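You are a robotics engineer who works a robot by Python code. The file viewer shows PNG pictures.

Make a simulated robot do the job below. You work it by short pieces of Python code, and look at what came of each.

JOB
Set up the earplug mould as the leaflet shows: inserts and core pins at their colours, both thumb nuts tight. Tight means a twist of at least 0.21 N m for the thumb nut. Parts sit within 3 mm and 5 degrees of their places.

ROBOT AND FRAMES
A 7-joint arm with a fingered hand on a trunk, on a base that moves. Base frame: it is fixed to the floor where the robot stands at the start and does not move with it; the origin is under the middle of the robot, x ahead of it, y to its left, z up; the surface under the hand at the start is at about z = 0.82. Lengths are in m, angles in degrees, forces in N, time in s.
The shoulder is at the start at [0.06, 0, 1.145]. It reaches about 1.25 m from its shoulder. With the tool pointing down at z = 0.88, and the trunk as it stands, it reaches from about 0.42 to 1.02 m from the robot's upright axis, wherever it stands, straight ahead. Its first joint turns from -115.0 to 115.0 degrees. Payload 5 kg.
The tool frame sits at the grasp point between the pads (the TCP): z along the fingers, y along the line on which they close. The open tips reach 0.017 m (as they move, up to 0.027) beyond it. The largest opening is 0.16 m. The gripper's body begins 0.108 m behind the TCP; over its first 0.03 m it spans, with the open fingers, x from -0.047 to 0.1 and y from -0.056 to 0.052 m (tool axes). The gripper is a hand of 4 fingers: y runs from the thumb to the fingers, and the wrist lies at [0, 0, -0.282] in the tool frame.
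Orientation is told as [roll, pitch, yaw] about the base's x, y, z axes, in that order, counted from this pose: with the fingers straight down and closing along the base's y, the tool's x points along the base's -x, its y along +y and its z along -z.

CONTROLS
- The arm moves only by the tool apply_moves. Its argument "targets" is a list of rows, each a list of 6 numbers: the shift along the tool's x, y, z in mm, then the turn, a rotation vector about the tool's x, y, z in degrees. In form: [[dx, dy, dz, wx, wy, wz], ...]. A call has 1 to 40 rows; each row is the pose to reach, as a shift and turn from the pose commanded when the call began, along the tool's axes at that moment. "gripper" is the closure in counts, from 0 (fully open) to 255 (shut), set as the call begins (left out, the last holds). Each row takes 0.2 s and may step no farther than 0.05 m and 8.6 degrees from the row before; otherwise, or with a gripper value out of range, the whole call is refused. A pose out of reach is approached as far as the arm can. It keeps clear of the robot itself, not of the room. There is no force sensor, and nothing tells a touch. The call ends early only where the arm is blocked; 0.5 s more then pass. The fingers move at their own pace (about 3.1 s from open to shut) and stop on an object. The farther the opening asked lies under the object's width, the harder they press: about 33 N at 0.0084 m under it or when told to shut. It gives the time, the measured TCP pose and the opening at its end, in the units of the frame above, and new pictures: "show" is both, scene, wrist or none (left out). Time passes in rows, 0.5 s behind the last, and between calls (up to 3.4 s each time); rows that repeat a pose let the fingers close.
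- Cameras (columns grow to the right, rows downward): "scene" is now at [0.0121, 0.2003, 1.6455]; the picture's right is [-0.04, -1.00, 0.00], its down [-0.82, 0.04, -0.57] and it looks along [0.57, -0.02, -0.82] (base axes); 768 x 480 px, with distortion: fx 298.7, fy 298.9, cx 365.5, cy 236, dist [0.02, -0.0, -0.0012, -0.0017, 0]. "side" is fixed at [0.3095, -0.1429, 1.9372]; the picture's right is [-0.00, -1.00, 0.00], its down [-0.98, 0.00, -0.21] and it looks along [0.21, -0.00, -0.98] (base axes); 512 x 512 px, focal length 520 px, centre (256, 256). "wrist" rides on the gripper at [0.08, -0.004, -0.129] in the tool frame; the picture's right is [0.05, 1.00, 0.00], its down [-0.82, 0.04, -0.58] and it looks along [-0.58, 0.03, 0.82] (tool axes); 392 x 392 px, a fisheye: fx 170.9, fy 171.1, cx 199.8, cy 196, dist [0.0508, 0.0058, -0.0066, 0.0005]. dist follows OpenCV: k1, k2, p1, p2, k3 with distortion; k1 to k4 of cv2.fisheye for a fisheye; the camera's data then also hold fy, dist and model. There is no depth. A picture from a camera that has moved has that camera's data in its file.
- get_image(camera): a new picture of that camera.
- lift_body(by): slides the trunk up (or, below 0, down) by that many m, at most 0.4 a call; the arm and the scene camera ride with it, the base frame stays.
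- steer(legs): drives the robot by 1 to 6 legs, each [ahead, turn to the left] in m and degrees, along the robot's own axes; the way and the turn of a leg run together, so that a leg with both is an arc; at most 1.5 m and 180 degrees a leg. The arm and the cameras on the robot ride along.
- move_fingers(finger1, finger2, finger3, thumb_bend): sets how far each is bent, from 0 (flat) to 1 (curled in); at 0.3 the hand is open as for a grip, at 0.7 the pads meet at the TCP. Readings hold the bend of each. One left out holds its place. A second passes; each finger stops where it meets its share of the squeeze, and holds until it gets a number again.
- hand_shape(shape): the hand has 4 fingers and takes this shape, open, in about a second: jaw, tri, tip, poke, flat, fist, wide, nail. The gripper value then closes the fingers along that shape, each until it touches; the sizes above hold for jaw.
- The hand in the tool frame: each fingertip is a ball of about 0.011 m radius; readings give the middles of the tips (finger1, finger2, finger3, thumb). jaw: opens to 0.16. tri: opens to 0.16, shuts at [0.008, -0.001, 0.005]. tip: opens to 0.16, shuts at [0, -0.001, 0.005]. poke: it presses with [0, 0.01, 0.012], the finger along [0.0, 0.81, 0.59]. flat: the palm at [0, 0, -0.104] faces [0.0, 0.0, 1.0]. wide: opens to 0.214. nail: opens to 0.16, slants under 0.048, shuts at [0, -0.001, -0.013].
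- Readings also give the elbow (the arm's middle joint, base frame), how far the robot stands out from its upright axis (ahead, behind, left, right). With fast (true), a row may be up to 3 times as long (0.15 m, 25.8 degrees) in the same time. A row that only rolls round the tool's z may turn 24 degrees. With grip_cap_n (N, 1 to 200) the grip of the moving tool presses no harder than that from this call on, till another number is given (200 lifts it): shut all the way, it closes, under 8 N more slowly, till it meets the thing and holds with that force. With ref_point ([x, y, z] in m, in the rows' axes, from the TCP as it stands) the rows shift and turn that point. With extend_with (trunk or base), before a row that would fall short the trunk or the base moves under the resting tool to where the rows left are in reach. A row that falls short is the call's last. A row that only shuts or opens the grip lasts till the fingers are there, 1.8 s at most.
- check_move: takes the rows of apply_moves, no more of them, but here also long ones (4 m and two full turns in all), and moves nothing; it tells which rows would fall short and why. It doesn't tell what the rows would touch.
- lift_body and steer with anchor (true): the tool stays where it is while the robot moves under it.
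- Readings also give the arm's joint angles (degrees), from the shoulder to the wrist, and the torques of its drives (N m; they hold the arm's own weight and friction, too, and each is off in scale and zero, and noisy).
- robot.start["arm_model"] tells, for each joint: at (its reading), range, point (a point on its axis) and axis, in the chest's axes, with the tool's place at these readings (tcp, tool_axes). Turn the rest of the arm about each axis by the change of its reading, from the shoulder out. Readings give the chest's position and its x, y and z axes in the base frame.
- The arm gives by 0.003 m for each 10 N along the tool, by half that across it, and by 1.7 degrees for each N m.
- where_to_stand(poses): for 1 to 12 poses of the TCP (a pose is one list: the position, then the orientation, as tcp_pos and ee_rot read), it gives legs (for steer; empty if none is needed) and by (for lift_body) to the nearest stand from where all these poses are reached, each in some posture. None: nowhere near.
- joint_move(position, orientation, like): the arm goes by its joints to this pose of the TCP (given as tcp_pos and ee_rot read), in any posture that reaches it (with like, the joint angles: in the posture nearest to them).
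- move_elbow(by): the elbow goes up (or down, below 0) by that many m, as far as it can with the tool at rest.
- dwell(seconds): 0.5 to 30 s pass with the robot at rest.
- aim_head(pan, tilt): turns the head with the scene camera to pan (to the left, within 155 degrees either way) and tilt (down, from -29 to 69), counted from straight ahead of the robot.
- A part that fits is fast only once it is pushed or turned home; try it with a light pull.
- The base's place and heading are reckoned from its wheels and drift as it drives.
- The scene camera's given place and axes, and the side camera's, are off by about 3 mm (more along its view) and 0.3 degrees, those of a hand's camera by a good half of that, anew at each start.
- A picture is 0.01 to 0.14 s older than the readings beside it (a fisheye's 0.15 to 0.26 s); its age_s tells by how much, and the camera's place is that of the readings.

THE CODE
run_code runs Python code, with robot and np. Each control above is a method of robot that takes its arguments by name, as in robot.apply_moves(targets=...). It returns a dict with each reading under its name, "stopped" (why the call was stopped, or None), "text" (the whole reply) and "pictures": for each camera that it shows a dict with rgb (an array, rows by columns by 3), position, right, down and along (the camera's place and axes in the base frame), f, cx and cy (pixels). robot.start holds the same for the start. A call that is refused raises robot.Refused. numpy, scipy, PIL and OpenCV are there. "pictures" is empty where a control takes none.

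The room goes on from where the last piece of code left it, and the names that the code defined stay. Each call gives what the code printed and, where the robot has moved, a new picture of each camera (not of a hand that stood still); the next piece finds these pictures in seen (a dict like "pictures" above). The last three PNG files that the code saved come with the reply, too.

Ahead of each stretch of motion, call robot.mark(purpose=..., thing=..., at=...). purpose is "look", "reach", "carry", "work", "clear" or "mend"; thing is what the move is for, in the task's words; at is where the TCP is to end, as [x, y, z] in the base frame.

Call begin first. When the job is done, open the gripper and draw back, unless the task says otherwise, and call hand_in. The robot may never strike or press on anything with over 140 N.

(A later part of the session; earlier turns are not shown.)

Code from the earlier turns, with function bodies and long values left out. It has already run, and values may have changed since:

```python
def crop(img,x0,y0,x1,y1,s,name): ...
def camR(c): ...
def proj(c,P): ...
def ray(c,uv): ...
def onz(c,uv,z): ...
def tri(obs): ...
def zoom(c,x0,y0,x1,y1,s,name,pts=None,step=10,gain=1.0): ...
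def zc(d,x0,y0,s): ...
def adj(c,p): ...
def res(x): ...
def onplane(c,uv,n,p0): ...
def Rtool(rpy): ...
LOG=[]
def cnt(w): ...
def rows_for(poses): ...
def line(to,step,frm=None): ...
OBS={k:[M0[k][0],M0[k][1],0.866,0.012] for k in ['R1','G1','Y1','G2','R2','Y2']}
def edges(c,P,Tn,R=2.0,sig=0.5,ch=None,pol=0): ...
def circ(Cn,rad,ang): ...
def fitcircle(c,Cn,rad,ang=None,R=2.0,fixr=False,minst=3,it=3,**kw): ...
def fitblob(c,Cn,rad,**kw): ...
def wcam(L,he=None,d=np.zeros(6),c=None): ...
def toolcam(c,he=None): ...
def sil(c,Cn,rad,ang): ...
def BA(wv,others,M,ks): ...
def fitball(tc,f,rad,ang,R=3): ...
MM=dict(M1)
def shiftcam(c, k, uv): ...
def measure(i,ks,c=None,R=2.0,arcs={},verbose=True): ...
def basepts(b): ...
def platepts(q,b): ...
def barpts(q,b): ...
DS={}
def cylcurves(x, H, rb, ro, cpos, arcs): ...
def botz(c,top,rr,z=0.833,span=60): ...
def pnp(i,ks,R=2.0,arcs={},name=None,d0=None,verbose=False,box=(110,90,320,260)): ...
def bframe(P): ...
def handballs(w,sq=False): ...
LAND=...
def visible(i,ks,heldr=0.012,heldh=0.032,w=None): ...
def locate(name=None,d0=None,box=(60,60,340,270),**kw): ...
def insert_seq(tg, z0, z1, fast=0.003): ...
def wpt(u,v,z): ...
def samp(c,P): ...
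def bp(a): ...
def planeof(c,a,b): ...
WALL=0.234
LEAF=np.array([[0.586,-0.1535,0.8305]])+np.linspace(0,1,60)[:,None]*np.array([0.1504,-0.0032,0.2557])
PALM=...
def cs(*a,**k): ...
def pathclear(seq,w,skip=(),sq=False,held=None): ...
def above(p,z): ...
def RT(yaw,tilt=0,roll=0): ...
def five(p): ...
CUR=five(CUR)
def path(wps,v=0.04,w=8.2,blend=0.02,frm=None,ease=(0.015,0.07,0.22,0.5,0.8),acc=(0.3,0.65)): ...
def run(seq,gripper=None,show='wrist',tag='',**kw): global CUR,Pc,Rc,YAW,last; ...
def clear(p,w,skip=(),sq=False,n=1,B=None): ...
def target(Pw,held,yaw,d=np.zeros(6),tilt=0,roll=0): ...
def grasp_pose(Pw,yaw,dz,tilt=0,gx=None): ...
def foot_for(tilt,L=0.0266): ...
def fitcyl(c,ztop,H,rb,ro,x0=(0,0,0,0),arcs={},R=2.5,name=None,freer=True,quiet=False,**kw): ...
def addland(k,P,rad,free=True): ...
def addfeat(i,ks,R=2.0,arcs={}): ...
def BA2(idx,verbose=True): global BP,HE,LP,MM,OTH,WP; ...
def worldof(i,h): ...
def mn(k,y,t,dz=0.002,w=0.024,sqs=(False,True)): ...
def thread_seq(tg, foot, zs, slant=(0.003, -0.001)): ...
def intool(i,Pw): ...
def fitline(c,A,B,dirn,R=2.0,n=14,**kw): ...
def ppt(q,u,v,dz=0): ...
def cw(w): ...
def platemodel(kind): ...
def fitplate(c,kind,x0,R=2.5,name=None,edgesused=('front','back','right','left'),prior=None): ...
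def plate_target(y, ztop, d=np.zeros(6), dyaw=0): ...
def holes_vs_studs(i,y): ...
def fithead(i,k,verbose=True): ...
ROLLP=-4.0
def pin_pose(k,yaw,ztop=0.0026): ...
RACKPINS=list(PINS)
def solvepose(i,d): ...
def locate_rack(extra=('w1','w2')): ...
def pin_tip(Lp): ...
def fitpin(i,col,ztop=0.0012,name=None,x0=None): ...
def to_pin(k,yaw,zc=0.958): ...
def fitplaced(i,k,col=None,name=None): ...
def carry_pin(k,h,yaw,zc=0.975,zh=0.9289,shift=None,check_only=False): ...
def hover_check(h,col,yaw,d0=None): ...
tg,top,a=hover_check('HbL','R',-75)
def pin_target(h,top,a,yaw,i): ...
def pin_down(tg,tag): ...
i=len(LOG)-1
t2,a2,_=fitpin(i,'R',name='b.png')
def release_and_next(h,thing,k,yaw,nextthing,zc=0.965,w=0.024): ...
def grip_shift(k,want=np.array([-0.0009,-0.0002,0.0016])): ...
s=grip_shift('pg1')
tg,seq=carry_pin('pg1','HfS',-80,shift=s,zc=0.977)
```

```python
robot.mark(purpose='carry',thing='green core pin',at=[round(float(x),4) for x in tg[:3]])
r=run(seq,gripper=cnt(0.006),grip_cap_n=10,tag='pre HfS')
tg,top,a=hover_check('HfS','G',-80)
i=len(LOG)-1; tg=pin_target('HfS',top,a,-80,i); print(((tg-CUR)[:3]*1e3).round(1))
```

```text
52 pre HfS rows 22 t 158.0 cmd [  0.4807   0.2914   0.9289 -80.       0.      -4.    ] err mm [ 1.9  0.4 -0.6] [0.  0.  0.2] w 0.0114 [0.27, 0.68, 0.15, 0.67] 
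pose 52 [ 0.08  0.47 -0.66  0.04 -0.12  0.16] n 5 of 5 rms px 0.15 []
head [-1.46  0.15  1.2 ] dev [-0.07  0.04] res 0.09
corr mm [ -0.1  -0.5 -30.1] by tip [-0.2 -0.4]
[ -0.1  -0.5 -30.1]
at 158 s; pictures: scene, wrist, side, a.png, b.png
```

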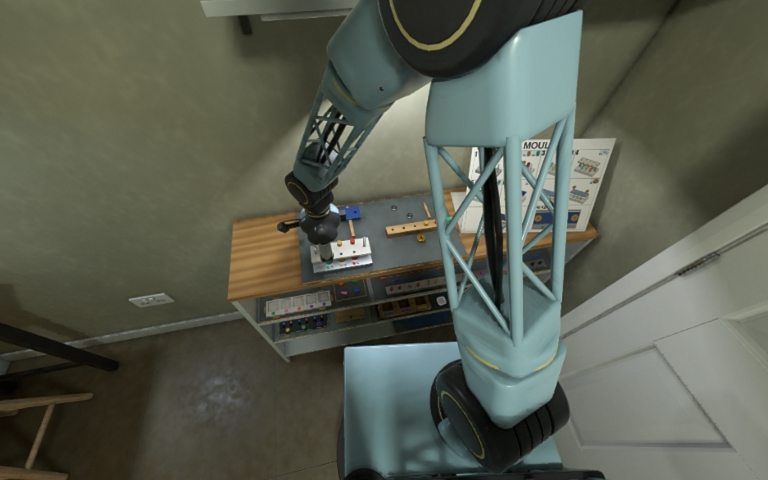

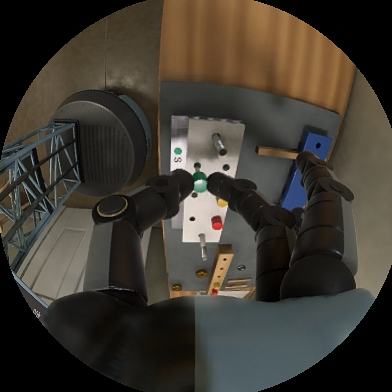

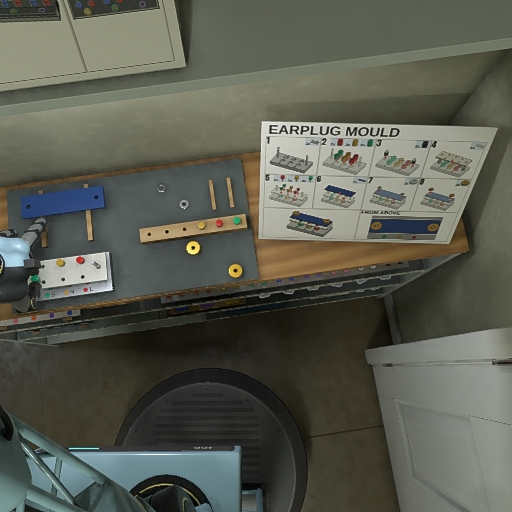

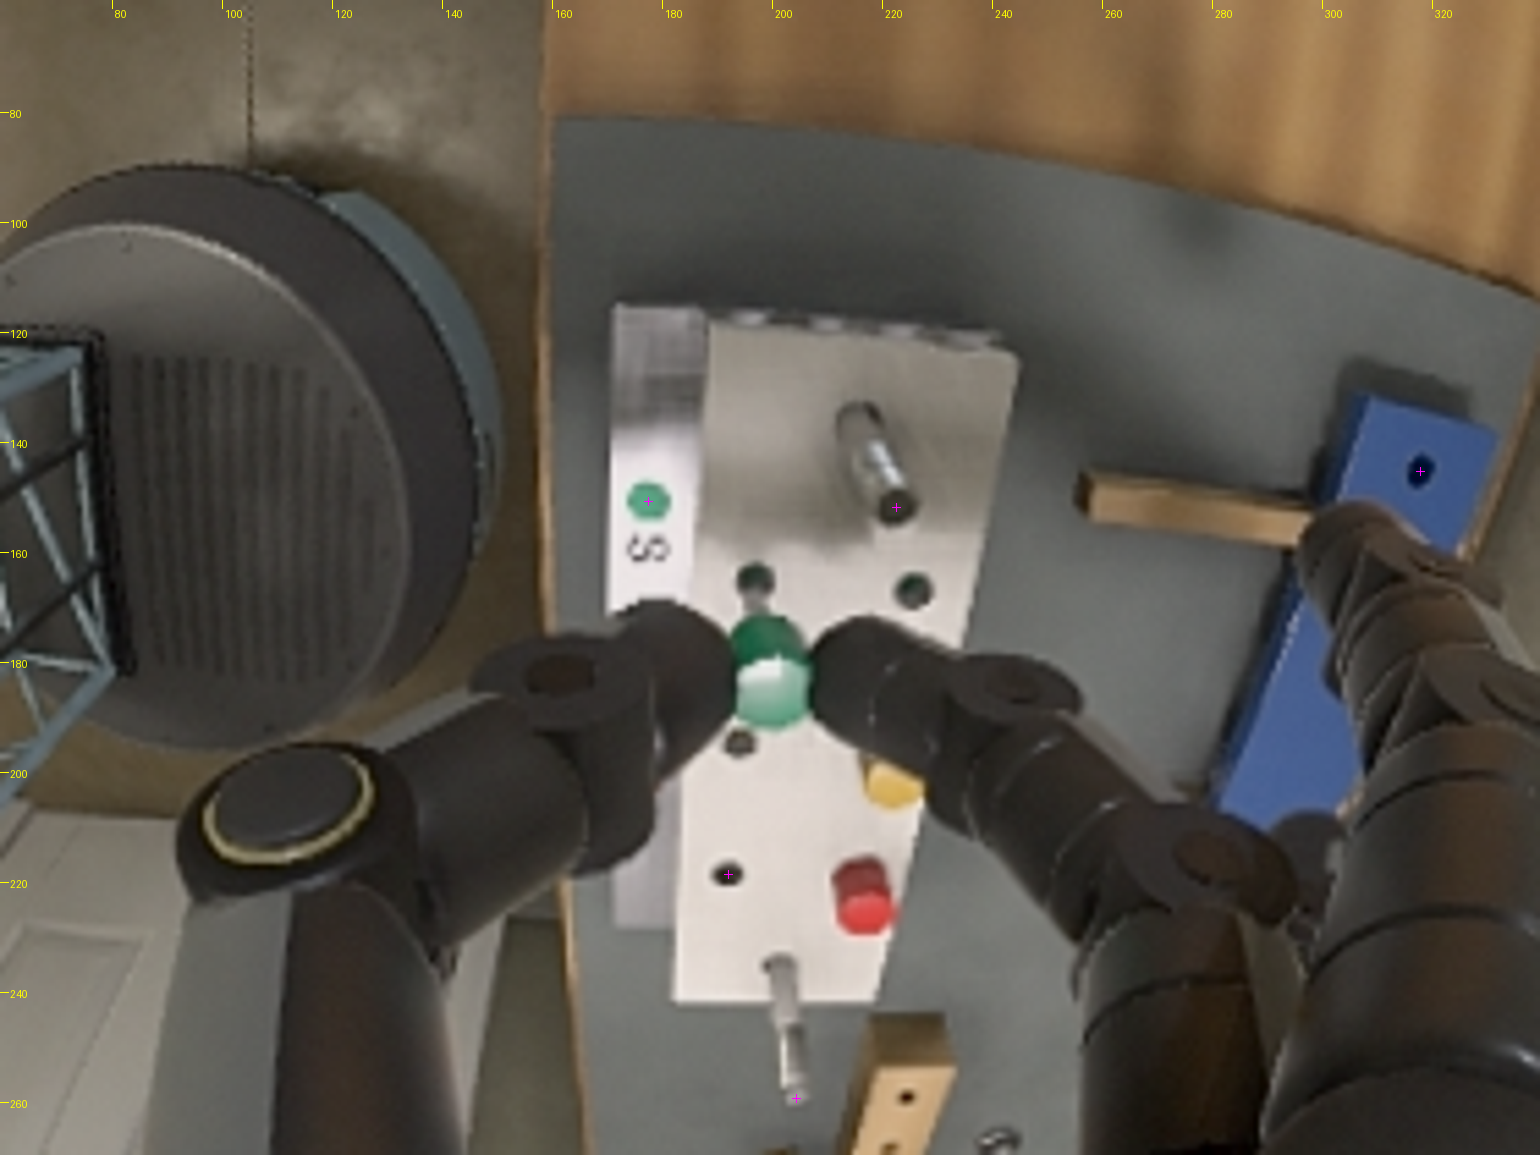

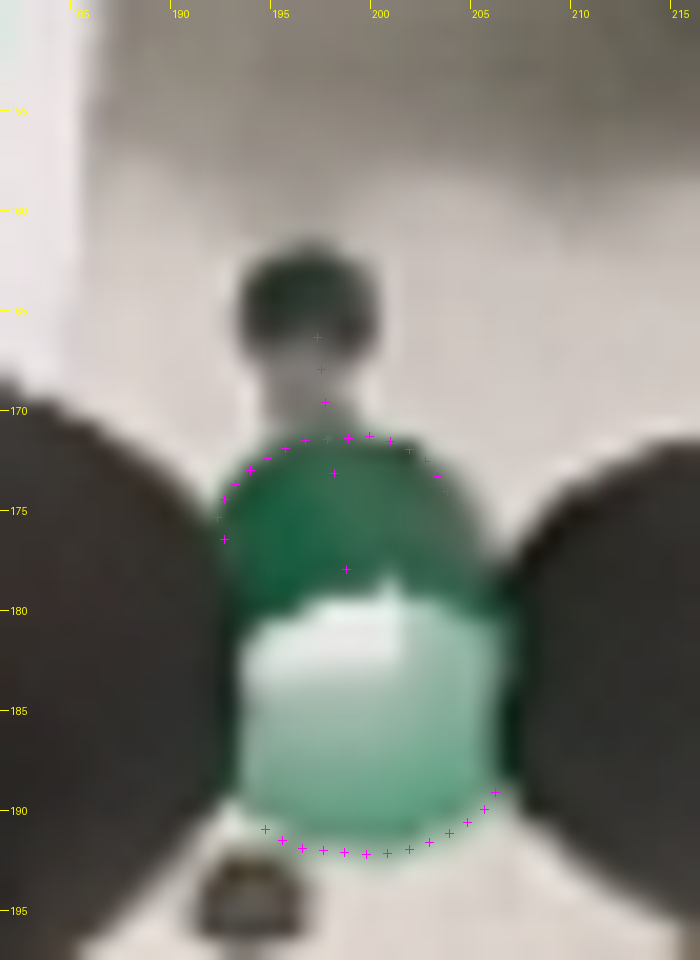

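```python
def pin_down(tg,tag,up=0.0018):
    z1=tg[2]+up
    seq=[np.r_[tg[:2],z,tg[3:]] for z in (0.9275,0.9250,0.9215,0.9170,0.9115,0.9062,0.9026,z1+0.0005,z1)]
    return run(seq,tag=tag)
def in_check(h,col):
    i=len(LOG)-1; LAND.discard(h)
    d=locate('a.png',d0=DS[i-1],heldr=0.0072,heldh=0.014,w=0.0144)
    t2,a2,_=fitpin(i,col); print('head underside from seat, mm',((worldof(i,t2+a2*0.014)-MM[h])*1e3).round(1))
robot.mark(purpose='carry',thing='green core pin',at=[round(float(x),4) for x in tg[:3]])
r=pin_down(tg,'pg1 in'); in_check('HfS','G')
```

```text
53 pg1 in rows 9 t 159.9 cmd [  0.4806   0.2909   0.9006 -80.       0.      -4.    ] err mm [ 1.  -0.2  0.3] [0.  0.  0.2] w 0.0114 [0.27, 0.68, 0.15, 0.67] 
pose 53 [ 0.38 -0.14  0.73 -0.1  -0.15  0.29] n 6 of 6 rms px 0.16 []
head [-1.43 -0.05  1.2 ] dev [-0.05 -0.03] res 0.11
head underside from seat, mm [ 0.1 -0.7  2.5]
at 160 s; pictures: scene, wrist, side, a.png
```

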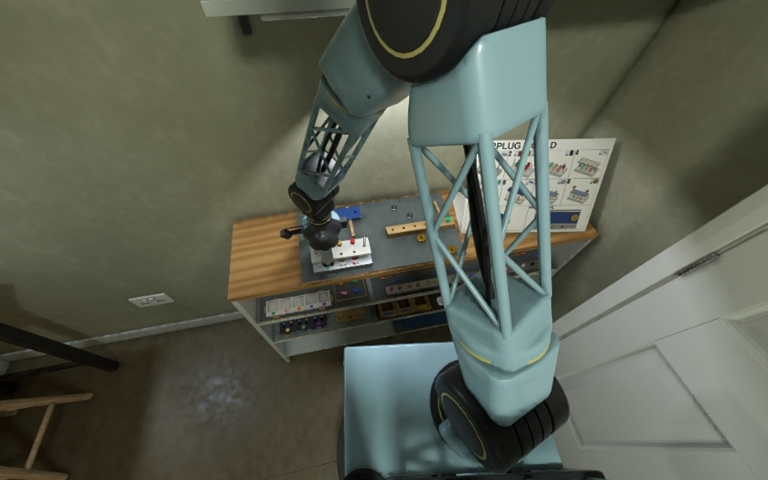

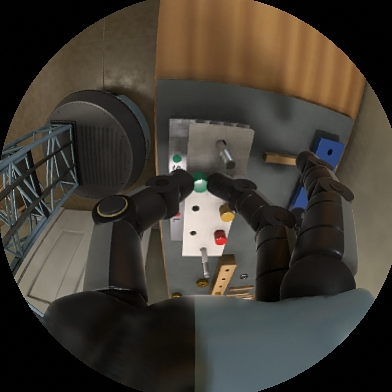

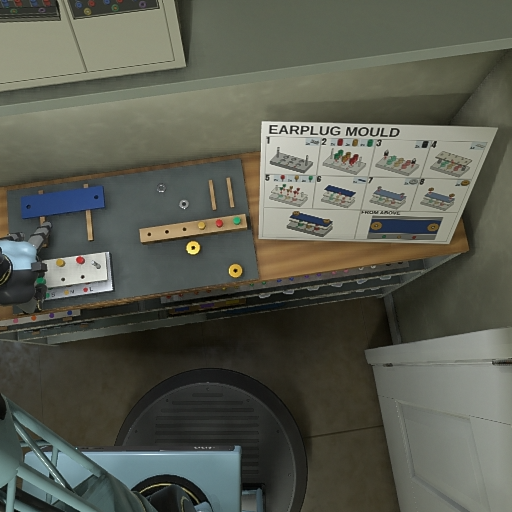

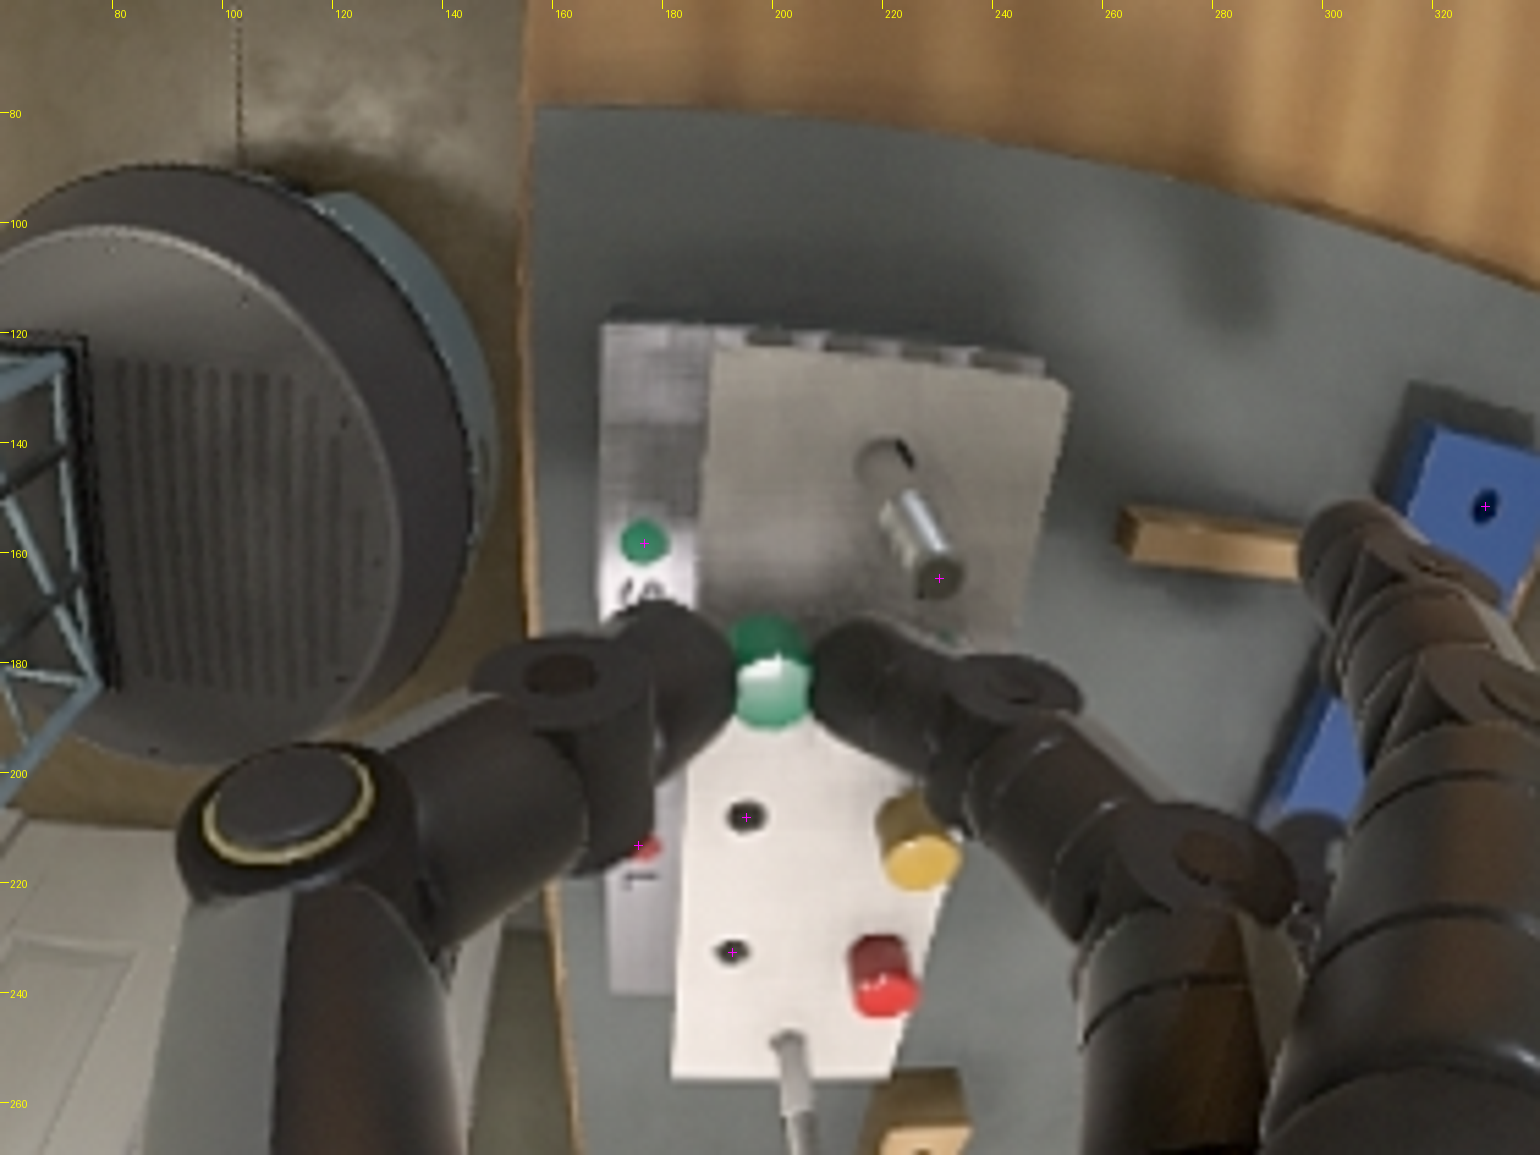

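```python
MM['pHfS']=np.r_[MM['HfS'][:2],0.8976]; OBS['pHfS']=[MM['HfS'][0],MM['HfS'][1],0.8976,0.0072]
for k in('py2','pr2','pg2'):
  for y in(-45,-52,-60,-70,-80): 
    g=pin_pose(k,y); sk=(k,'rack')+(('py2',) if k!='py2' else ())+(('pr2',) if k=='pg2' else ()); print(k,y,cs(g,0.024,skip=sk,n=3), cs(g,0.0144,skip=sk,sq=True,n=3))
for y in(-35,-40,-45,-50,-55):
    p=np.r_[MM['HfM'][:2],0.9005,y,0,-4]; print('HfM',y,cs(p,0.026,skip=('plate',),n=3),cs(p,0.0144,skip=('plate',),sq=True,n=3))
```

```text
py2 -45 11pr2/23mat/25nB 11pr2/23mat/25nB
py2 -52 14pr2/23nB/23mat 13pr2/23nB/23mat
py2 -60 17pr2/20nB/23mat 16pr2/21nB/23mat
py2 -70 17nB/21pr2/23mat 19nB/20pr2/23mat
py2 -80 15nB/23mat/25pr2 17nB/23pr2/23mat
pr2 -45 11pg2/23mat/47wall 10pg2/23mat/52leaf
pr2 -52 14pg2/23mat/41wall 13pg2/23mat/53nB
pr2 -60 17pg2/23mat/38wall 16pg2/23mat/51nB
pr2 -70 21pg2/23mat/36wall 19pg2/23mat/47nB
pr2 -80 23mat/25pg2/39wall 22pg2/23mat/44nB
pg2 -45 18leaf/23mat/47wall 19leaf/23mat/65nA
pg2 -52 22leaf/23mat/42wall 22leaf/23mat/62nA
pg2 -60 23mat/26leaf/38wall 23mat/26leaf/58nA
pg2 -70 20leaf/23mat/37wall 20leaf/23mat/55nA
pg2 -80 15leaf/23mat/39wall 15leaf/23mat/53nA
HfM -35 6pHbM/9pHfS/27sLt 6pHbM/8sLt/10pHfS
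HfM -40 4pHbM/11pHfS/29base 4pHbM/12pHfS/14sLt
HfM -45 1pHbM/14pHfS/29base 2pHbM/14pHfS/19sLt
HfM -50 -1pHbM/16pHfS/29base 0pHbM/16pHfS/25sLt
HfM -55 -3pHbM/18pHfS/29base -1pHbM/17pHfS/29base
at 160 s; pictures: none, as the robot has not moved
```

```python
def scan(h,ys,extra=()):
    add=[e for e in extra if 'p'+e not in OBS]
    for e in add: OBS['p'+e]=[MM[e][0],MM[e][1],0.8976,0.0072]
    for y in ys:
        hold=np.array([-0.0009,-0.0001,0.0012])+RT(0,0,ROLLP).T@np.array([0,0,-0.014])
        p=target(MM[h],hold,y,np.zeros(6),roll=ROLLP); p[2]+=0.0018
        print(h,y,cs(p,0.026,skip=('plate',),n=3),'|',cs(p,0.0144,skip=('plate',),sq=True,n=3))
    for e in add: OBS.pop('p'+e)
scan('HfM',(-32,-34,-36,-38,-40,-42))
scan('HfL',(-30,-34,-38,-42,-46),extra=('HfM',))
scan('HbS',(-30,-34,-38,-42,-46,-50,-60),extra=('HfM','HfL'))
```

```text
HfM -32 7pHfS/8pHbM/25sLt | 6sLt/8pHbM/8pHfS
HfM -34 7pHbM/8pHfS/26sLt | 7pHbM/7sLt/9pHfS
HfM -36 6pHbM/9pHfS/27sLt | 6pHbM/9sLt/10pHfS
HfM -38 5pHbM/10pHfS/28sLt | 6pHbM/10pHfS/11sLt
HfM -40 5pHbM/11pHfS/29base | 5pHbM/11pHfS/13sLt
HfM -42 4pHbM/11pHfS/29base | 4pHbM/12pHfS/15sLt
HfL -30 6pHbM/6pHfM/9pHbL | 7pHfM/9pHbL/10pHbM
HfL -34 5pHbM/7pHbL/8pHfM | 7pHbL/9pHfM/10pHbM
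HfL -38 5pHbL/6pHbM/10pHfM | 6pHbL/10pHbM/10pHfM
HfL -42 4pHbL/6pHbM/11pHfM | 4pHbL/10pHbM/12pHfM
HfL -46 2pHbL/7pHbM/13pHfM | 3pHbL/11pHbM/13pHfM
HbS -30 -1pHfM/5pHbM/5pHfS | 2pHfM/5pHfS/6pHbM
HbS -34 -1pHfM/4pHfS/7pHbM | 2pHfM/3pHfS/7pHbM
HbS -38 -1pHfM/2pHfS/9pHbM | 1pHfS/3pHfM/9pHbM
HbS -42 0pHfS/0pHfM/11pHbM | 0pHfS/4pHfM/11pHbM
HbS -46 -2pHfS/2pHfM/13pHbM | -2pHfS/5pHfM/13pHbM
HbS -50 -4pHfS/3pHfM/15pHbM | -4pHfS/6pHfM/14pHbM
HbS -60 -9pHfS/8pHfM/19pHbM | -7pHfS/10pHfM/18pHbM
at 160 s; pictures: none, as the robot has not moved
```

```python
scan('HbS',(-22,-26,-30,-34,-38))
scan('HfM',(-30,-32,-34,-36,-38,-40),extra=('HbS',))
scan('HfL',(-30,-32,-34,-38),extra=('HfM','HbS'))
for y in(-52,-56,-60,-64,-70): 
    g=pin_pose('pg2',y); sk=('pg2','rack'); print('pg2',y,cs(g,0.024,skip=sk,n=3), cs(g,0.0144,skip=sk,sq=True,n=3))
print(LEAF, WALL); print(PALM)
```

```text
HbS -22 1pHbM/9pHfS/16sLt | 2pHbM/8pHfS/15sLt
HbS -26 3pHbM/7pHfS/18sLt | 4pHbM/6pHfS/17sLt
HbS -30 5pHbM/5pHfS/19sLt | 5pHfS/6pHbM/18sLt
HbS -34 4pHfS/7pHbM/21sLt | 3pHfS/7pHbM/20sLt
HbS -38 2pHfS/9pHbM/23sLt | 1pHfS/9pHbM/21sLt
HfM -30 6pHbS/6pHfS/9pHbM | 4sLt/7pHfS/9pHbM
HfM -32 5pHbS/7pHfS/8pHbM | 6sLt/8pHbM/8pHfS
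HfM -34 5pHbS/7pHbM/8pHfS | 7pHbM/7sLt/9pHfS
HfM -36 6pHbS/6pHbM/9pHfS | 6pHbM/9sLt/10pHfS
HfM -38 5pHbM/6pHbS/10pHfS | 6pHbM/10pHbS/10pHfS
HfM -40 5pHbM/6pHbS/11pHfS | 5pHbM/10pHbS/11pHfS
HfL -30 6pHbM/6pHfM/9pHbL | 0pHbS/7pHfM/9pHbL
HfL -32 5pHbM/7pHfM/8pHbL | 0pHbS/8pHbL/8pHfM
HfL -34 5pHbM/7pHbL/8pHfM | 0pHbS/7pHbL/9pHfM
HfL -38 5pHbL/6pHbM/10pHfM | 2pHbS/6pHbL/10pHbM
pg2 -52 14pr2/22leaf/23mat 14pr2/22leaf/23mat
pg2 -56 16pr2/23mat/24leaf 15pr2/23mat/24leaf
pg2 -60 17pr2/23mat/26leaf 16pr2/23mat/26leaf
pg2 -64 19pr2/23mat/24leaf 18pr2/23mat/24leaf
pg2 -70 20leaf/21pr2/23mat 20pr2/20leaf/23mat
[[ 0.586  -0.1535  0.8305]
 [ 0.5885 -0.1536  0.8348]
 [ 0.5911 -0.1536  0.8392]
 [ 0.5936 -0.1537  0.8435]
 [ 0.5962 -0.1537  0.8478]
 [ 0.5987 -0.1538  0.8522]
 [ 0.6013 -0.1538  0.8565]
 [ 0.6038 -0.1539  0.8608]
 [ 0.6064 -0.1539  0.8652]
 [ 0.6089 -0.154   0.8695]
 [ 0.6115 -0.154   0.8738]
 [ 0.614  -0.1541  0.8782]
 [ 0.6166 -0.1542  0.8825]
 [ 0.6191 -0.1542  0.8868]
 [ 0.6217 -0.1543  0.8912]
 [ 0.6242 -0.1543  0.8955]
 [ 0.6268 -0.1544  0.8998]
 [ 0.6293 -0.1544  0.9042]
 [ 0.6319 -0.1545  0.9085]
 [ 0.6344 -0.1545  0.9128]
 [ 0.637  -0.1546  0.9172]
 [ 0.6395 -0.1546  0.9215]
 [ 0.6421 -0.1547  0.9258]
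 [ 0.6446 -0.1547  0.9302]
 [ 0.6472 -0.1548  0.9345]
 [ 0.6497 -0.1549  0.9388]
 [ 0.6523 -0.1549  0.9432]
 [ 0.6548 -0.155   0.9475]
 [ 0.6574 -0.155   0.9518]
 [ 0.6599 -0.1551  0.9562]
 [ 0.6625 -0.1551  0.9605]
 [ 0.665  -0.1552  0.9649]
 [ 0.6676 -0.1552  0.9692]
 [ 0.6701 -0.1553  0.9735]
 [ 0.6727 -0.1553  0.9779]
 [ 0.6752 -0.1554  0.9822]
 [ 0.6778 -0.1555  0.9865]
 [ 0.6803 -0.1555  0.9909]
 [ 0.6829 -0.1556  0.9952]
 [ 0.6854 -0.1556  0.9995]
 [ 0.688  -0.1557  1.0039]
 [ 0.6905 -0.1557  1.0082]
 [ 0.6931 -0.1558  1.0125]
 [ 0.6956 -0.1558  1.0169]
 [ 0.6982 -0.1559  1.0212]
 [ 0.7007 -0.1559  1.0255]
 [ 0.7033 -0.156   1.0299]
 [ 0.7058 -0.156   1.0342]
 [ 0.7084 -0.1561  1.0385]
 [ 0.7109 -0.1562  1.0429]
 [ 0.7135 -0.1562  1.0472]
 [ 0.716  -0.1563  1.0515]
 [ 0.7186 -0.1563  1.0559]
 [ 0.7211 -0.1564  1.0602]
 [ 0.7237 -0.1564  1.0645]
 [ 0.7262 -0.1565  1.0689]
 [ 0.7288 -0.1565  1.0732]
 [ 0.7313 -0.1566  1.0775]
 [ 0.7339 -0.1566  1.0819]
 [ 0.7364 -0.1567  1.0862]] 0.234
[[-0.038 -0.045 -0.116  0.012]
 [-0.038 -0.045 -0.135  0.012]
 [-0.038 -0.045 -0.155  0.012]
 [-0.038  0.    -0.116  0.012]
 [-0.038  0.    -0.135  0.012]
 [-0.038  0.    -0.155  0.012]
 [-0.038  0.045 -0.116  0.012]
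 [-0.038  0.045 -0.135  0.012]
 [-0.038  0.045 -0.155  0.012]
 [ 0.038 -0.045 -0.116  0.012]
 [ 0.038 -0.045 -0.135  0.012]
 [ 0.038 -0.045 -0.155  0.012]
 [ 0.038  0.    -0.116  0.012]
 [ 0.038  0.    -0.135  0.012]
 [ 0.038  0.    -0.155  0.012]
 [ 0.038  0.045 -0.116  0.012]
 [ 0.038  0.045 -0.135  0.012]
 [ 0.038  0.045 -0.155  0.012]
 [ 0.085 -0.004 -0.129  0.02 ]
 [ 0.     0.    -0.2    0.045]
 [ 0.     0.    -0.24   0.045]
 [ 0.     0.    -0.282  0.06 ]]
at 160 s; pictures: none, as the robot has not moved
```

```python
scan('HfL',(-14,-18,-22,-26,-30,-34,-38))
scan('HbS',(-28,-30,-32),extra=('HfL',))
scan('HfM',(-32,-34,-36,-38),extra=('HbS','HfL'))
for y in(-45,-52,-56,-60,-64,-70): 
    g=pin_pose('pr2',y); sk=('pr2','rack'); print('pr2',y,cs(g,0.024,skip=sk,n=3), cs(g,0.0144,skip=sk,sq=True,n=3))
```

```text
HfL -14 -5sLt/9pHbM/12sRt | -2sLt/7pHfS/11sRt
HfL -18 -4sLt/7pHbM/14sRt | -4sLt/9pHfS/11pHbM
HfL -22 2sLt/7pHbM/12pHbL | 0sLt/10pHbM/11pHbL
HfL -26 6pHbM/9sLt/11pHbL | 5sLt/10pHbL/10pHbM
HfL -30 6pHbM/9pHbL/16sLt | 9pHbL/10pHbM/12sLt
HfL -34 5pHbM/7pHbL/21sRt | 7pHbL/10pHbM/18sLt
HfL -38 5pHbL/6pHbM/23sRt | 6pHbL/10pHbM/21sRt
HbS -28 4pHbM/6pHfS/19sLt | 5pHbM/5pHfS/18sLt
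HbS -30 5pHbM/5pHfS/19sLt | 5pHfS/6pHbM/18sLt
HbS -32 5pHfS/6pHbM/20sLt | 4pHfS/6pHbM/19sLt
HfM -32 5pHbS/6pHfL/7pHfS | 6sLt/6pHfL/8pHbM
HfM -34 5pHbS/7pHfL/7pHbM | 7pHbM/7sLt/7pHfL
HfM -36 6pHbS/6pHbM/8pHfL | 6pHbM/8pHfL/9sLt
HfM -38 5pHbM/6pHbS/9pHfL | 6pHbM/9pHfL/10pHbS
pr2 -45 11pg2/12py2/23mat 10pg2/11py2/23mat
pr2 -52 14pg2/15py2/23mat 13pg2/14py2/23mat
pr2 -56 15pg2/16py2/23mat 15pg2/15py2/23mat
pr2 -60 17pg2/18py2/23mat 16pg2/17py2/23mat
pr2 -64 19pg2/19py2/23mat 17pg2/18py2/23mat
pr2 -70 21pg2/22py2/23mat 19pg2/20py2/23mat
at 160 s; pictures: none, as the robot has not moved
```

```python
g,seq=to_pin('pr2',-54,0.972)
for s_ in seq: print(s_.round(4), cs(s_,0.024,skip=('plate','pHfS'),n=2))
release_and_next('HfS','green core pin','pr2',-54,'red core pin',zc=0.972)
```

```text
[  0.4806   0.2909   0.9118 -80.       0.      -4.    ] 17sLt/26pHbM
[  0.4806   0.2909   0.9361 -80.       0.      -4.    ] 18sLt/38pHbM
[  0.4853   0.2779   0.9681 -79.0585   0.      -4.    ] 45sLt/59pHbM
[  0.4979   0.2431   0.9693 -76.5276   0.      -4.    ] 56pHbM/61pHbL
[  0.5106   0.208    0.9674 -73.9766   0.      -4.    ] 35sRt/54pHbL
[  0.5233   0.1729   0.9654 -71.4255   0.      -4.    ] 25sRt/61pHbL
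[  0.5361   0.1378   0.9634 -68.8745   0.      -4.    ] 43sRt/80wall
[  0.5488   0.1027   0.9615 -66.3235   0.      -4.    ] 73wall/75sRt
[  0.5615   0.0676   0.9595 -63.7724   0.      -4.    ] 65wall/87rack
[  0.5742   0.0324   0.9576 -61.2214   0.      -4.    ] 58wall/85rack
[  0.5869  -0.0027   0.9556 -58.6703   0.      -4.    ] 52wall/74py2
[  0.5996  -0.0378   0.9534 -56.1203   0.      -4.    ] 45wall/68py2
[  0.6094  -0.0647   0.933  -54.1648   0.      -4.    ] 41wall/47pr2
[  0.6102  -0.0669   0.9033 -54.       0.      -4.    ] 20pr2/26pg2
[  0.6102  -0.0669   0.8846 -54.       0.      -4.    ] 7pr2/11rack
[  0.6102  -0.0669   0.8764 -54.       0.      -4.    ] 4rack/5pr2
[  0.6102  -0.0669   0.8738 -54.       0.      -4.    ] 1rack/5pr2
[  0.6102  -0.0669   0.8732 -54.       0.      -4.    ] 1rack/5pr2
min clearance (15, 'pg2', [0.61, -0.067, 0.873, -54.0, 0.0, -4.0])
54 free HfS rows 1 t 161.5 cmd [  0.4806   0.2909   0.9006 -80.       0.      -4.    ] err mm [ 1.6  1.6 -1.8] [0.  0.  0.2] w 0.0235 [0.02, 0.64, 0.04, 0.64] 
55 at pr2 rows 18 t 165.4 cmd [  0.6102  -0.0669   0.8732 -54.       0.      -4.    ] err mm [ 1.1 -0.4  0.2] [-0.   0.2 -0.1] w 0.0234 [0.01, 0.64, 0.01, 0.64] 
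pose 55 [ 0.35  0.24 -0.54 -0.06 -0.07 -0.12] n 6 rms px 0.12
head in tool [-0.7 -0.5  2. ]
55 pr2 [-0. -0.] h 13.5 d 14.4 0.05
at 165 s; pictures: scene, wrist, side, a.png
```

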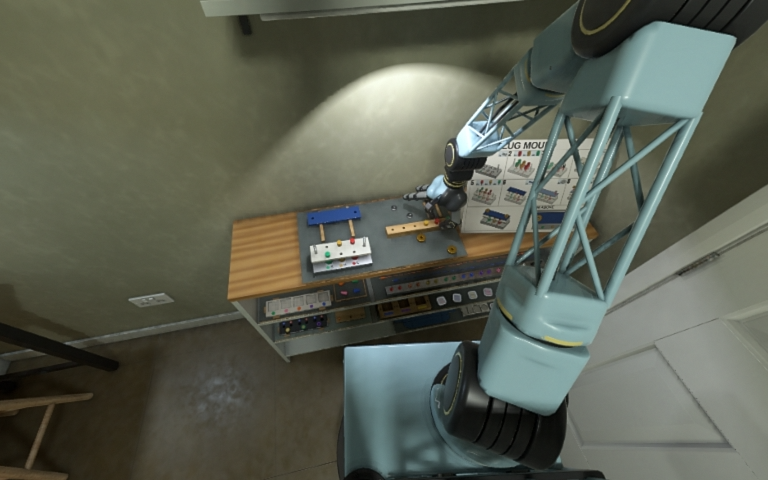

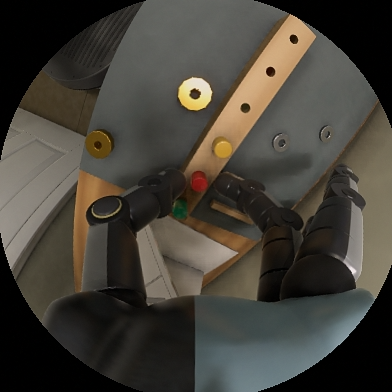

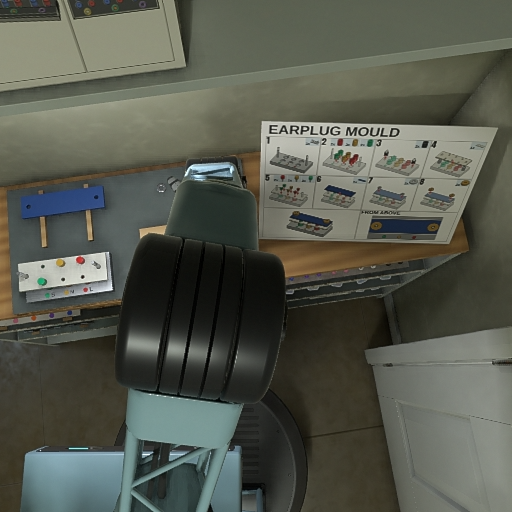

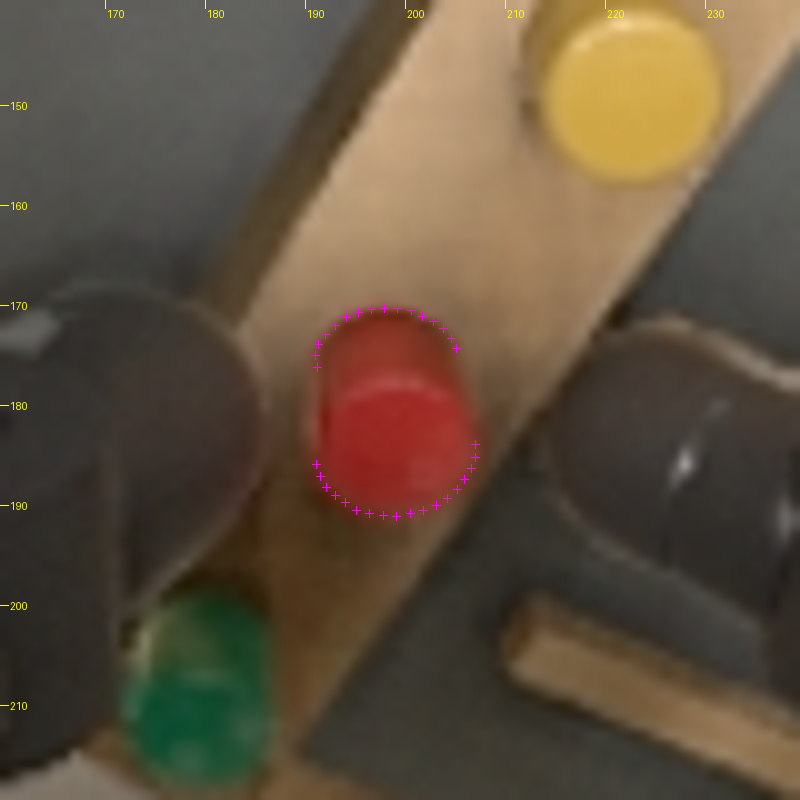

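```python
s=grip_shift('pr2')
RACKPINS.remove('pr2'); OBS.pop('pr2')
tg,seq=carry_pin('pr2','HfL',-32,shift=s,zc=0.979)
mins=[]
for s_ in seq[6:]: print(s_.round(4), cs(s_,0.0144,sq=True))
tipclear=min(np.hypot(max(0,np.hypot(*(p[:2]-MM['sRt'][:2]))-0.007),max(0,p[2]-0.036-0.9258)) for a_,b_ in zip(seq[6:-1],seq[7:]) for p in [a_+(b_-a_)*t for t in np.linspace(0,1,6)]); print(tipclear)
assert tipclear>0.008
robot.mark(purpose='carry',thing='red core pin',at=[round(float(x),4) for x in tg[:3]])
r=run(seq,gripper=cnt(0.006),grip_cap_n=10,tag='pre HfL')
tg,top,a=hover_check('HfL','R',-32)
i=len(LOG)-1; tg=pin_target('HfL',top,a,-32,i); print(((tg-CUR)[:3]*1e3).round(1))
```

```text
shift mm [-0.4 -0.  -0.5]
min clearance (11, 'rack', [0.61, -0.067, 0.885, -54.0, 0.0, -4.0])
[  0.6098  -0.0669   0.8928 -54.       0.      -4.    ] 18rack
[  0.6098  -0.0669   0.9101 -54.       0.      -4.    ] 31pg2
[  0.6098  -0.0669   0.9391 -54.       0.      -4.    ] 56pg2
[  0.6055  -0.0568   0.9742 -53.2018   0.      -4.    ] 66wall
[  0.5908  -0.0221   0.979  -50.4586   0.      -4.    ] 77wall
[  0.5757   0.0135   0.979  -47.6516   0.      -4.    ] 88wall
[  0.5606   0.049    0.979  -44.8446   0.      -4.    ] 99wall
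[  0.5455   0.0846   0.979  -42.0376   0.      -4.    ] 79sRt
[  0.5304   0.1202   0.979  -39.2306   0.      -4.    ] 57sRt
[  0.5153   0.1557   0.979  -36.4235   0.      -4.    ] 39sRt
[  0.5002   0.1913   0.9785 -33.6184   0.      -4.    ] 39sRt
[  0.4917   0.2113   0.96   -32.0409   0.      -4.    ] 31sRt
[  0.4915   0.2118   0.9407 -32.       0.      -4.    ] 20sLt
[  0.4915   0.2118   0.9322 -32.       0.      -4.    ] 16sLt
[  0.4915   0.2118   0.9295 -32.       0.      -4.    ] 15sLt
[  0.4915   0.2118   0.9289 -32.       0.      -4.    ] 15sLt
0.01690192752429369
56 pre HfL rows 22 t 170.3 cmd [  0.4915   0.2118   0.9289 -32.       0.      -4.    ] err mm [ 0.4 -0.1  0.3] [0.2 0.3 0.1] w 0.0115 [0.22, 0.67, 0.22, 0.67] 
pose 56 [-0.3   0.28  0.1   0.03  0.05  0.06] n 7 of 7 rms px 0.13 []
head [-0.41 -0.08  1.2 ] dev [-0.04  1.15] res 0.1
corr mm [  0.5  -2.1 -30.2] by tip [-0.5 -3.6]
[  0.8  -1.6 -30.2]
at 170 s; pictures: scene, wrist, side, a.png, b.png
```

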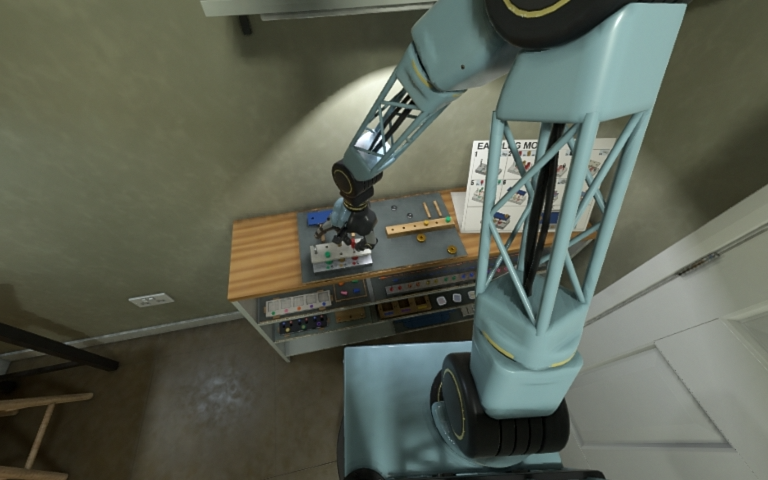

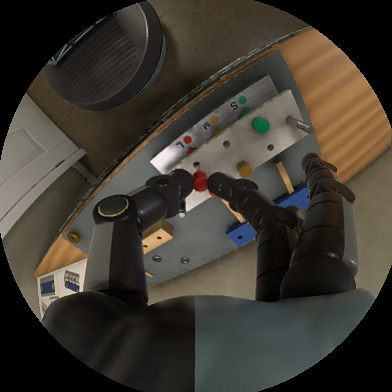

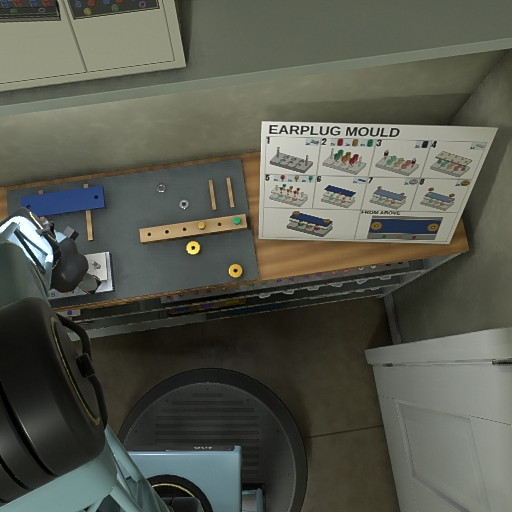

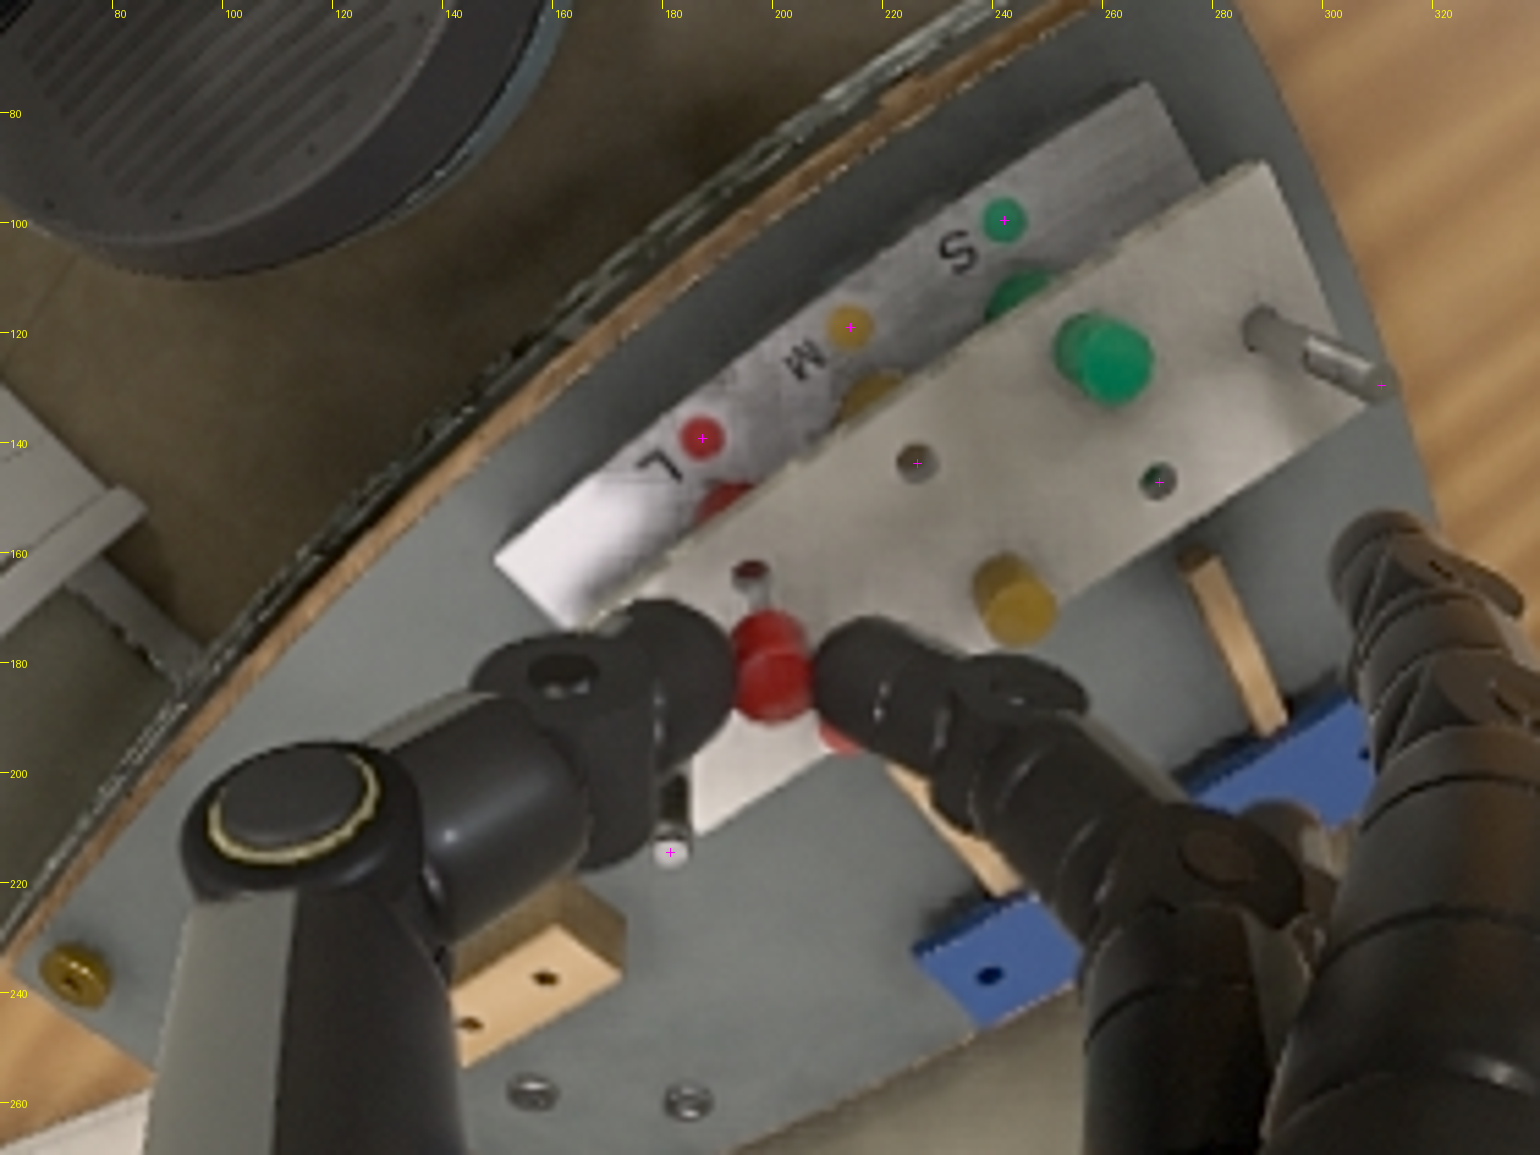

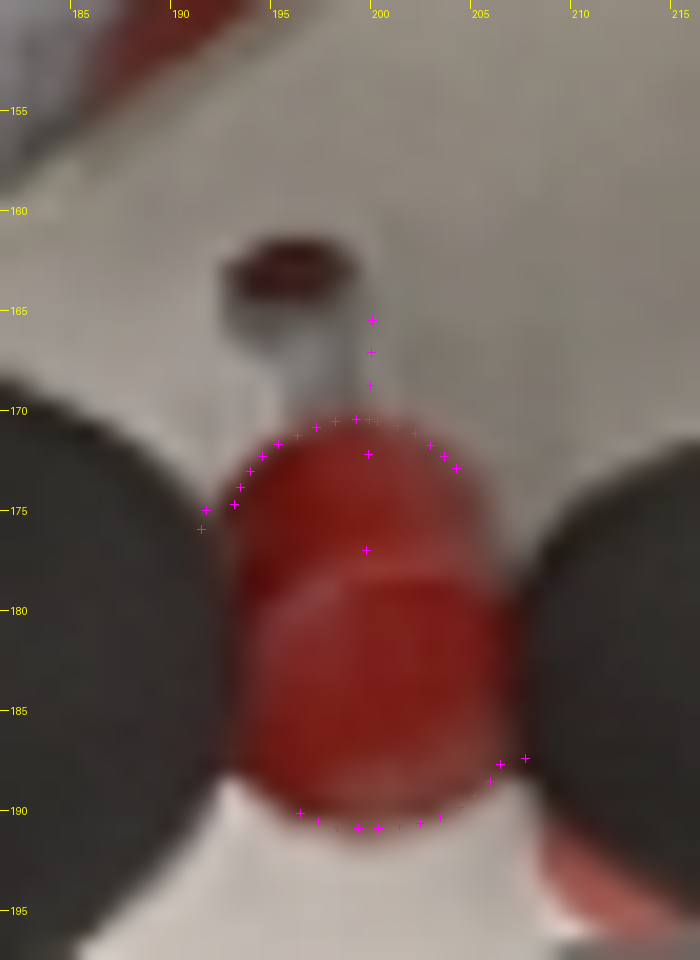

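```python
robot.mark(purpose='carry',thing='red core pin',at=[round(float(x),4) for x in tg[:3]])
r=pin_down(tg,'pr2 in'); in_check('HfL','R')
```

```text
57 pr2 in rows 9 t 172.6 cmd [  0.4923   0.2101   0.9005 -32.       0.      -4.    ] err mm [ 0.6 -1.   1.1] [ 0.1 -0.1  0.1] w 0.0113 [0.24, 0.68, 0.24, 0.67] 
pose 57 [-0.06  0.07  0.96  0.08 -0.08  0.03] n 8 of 8 rms px 0.14 []
head [-0.67  0.32  1.2 ] dev [-0.12  0.  ] res 0.11
head underside from seat, mm [ 0.5 -0.5  2.8]
at 173 s; pictures: scene, wrist, side, a.png
```

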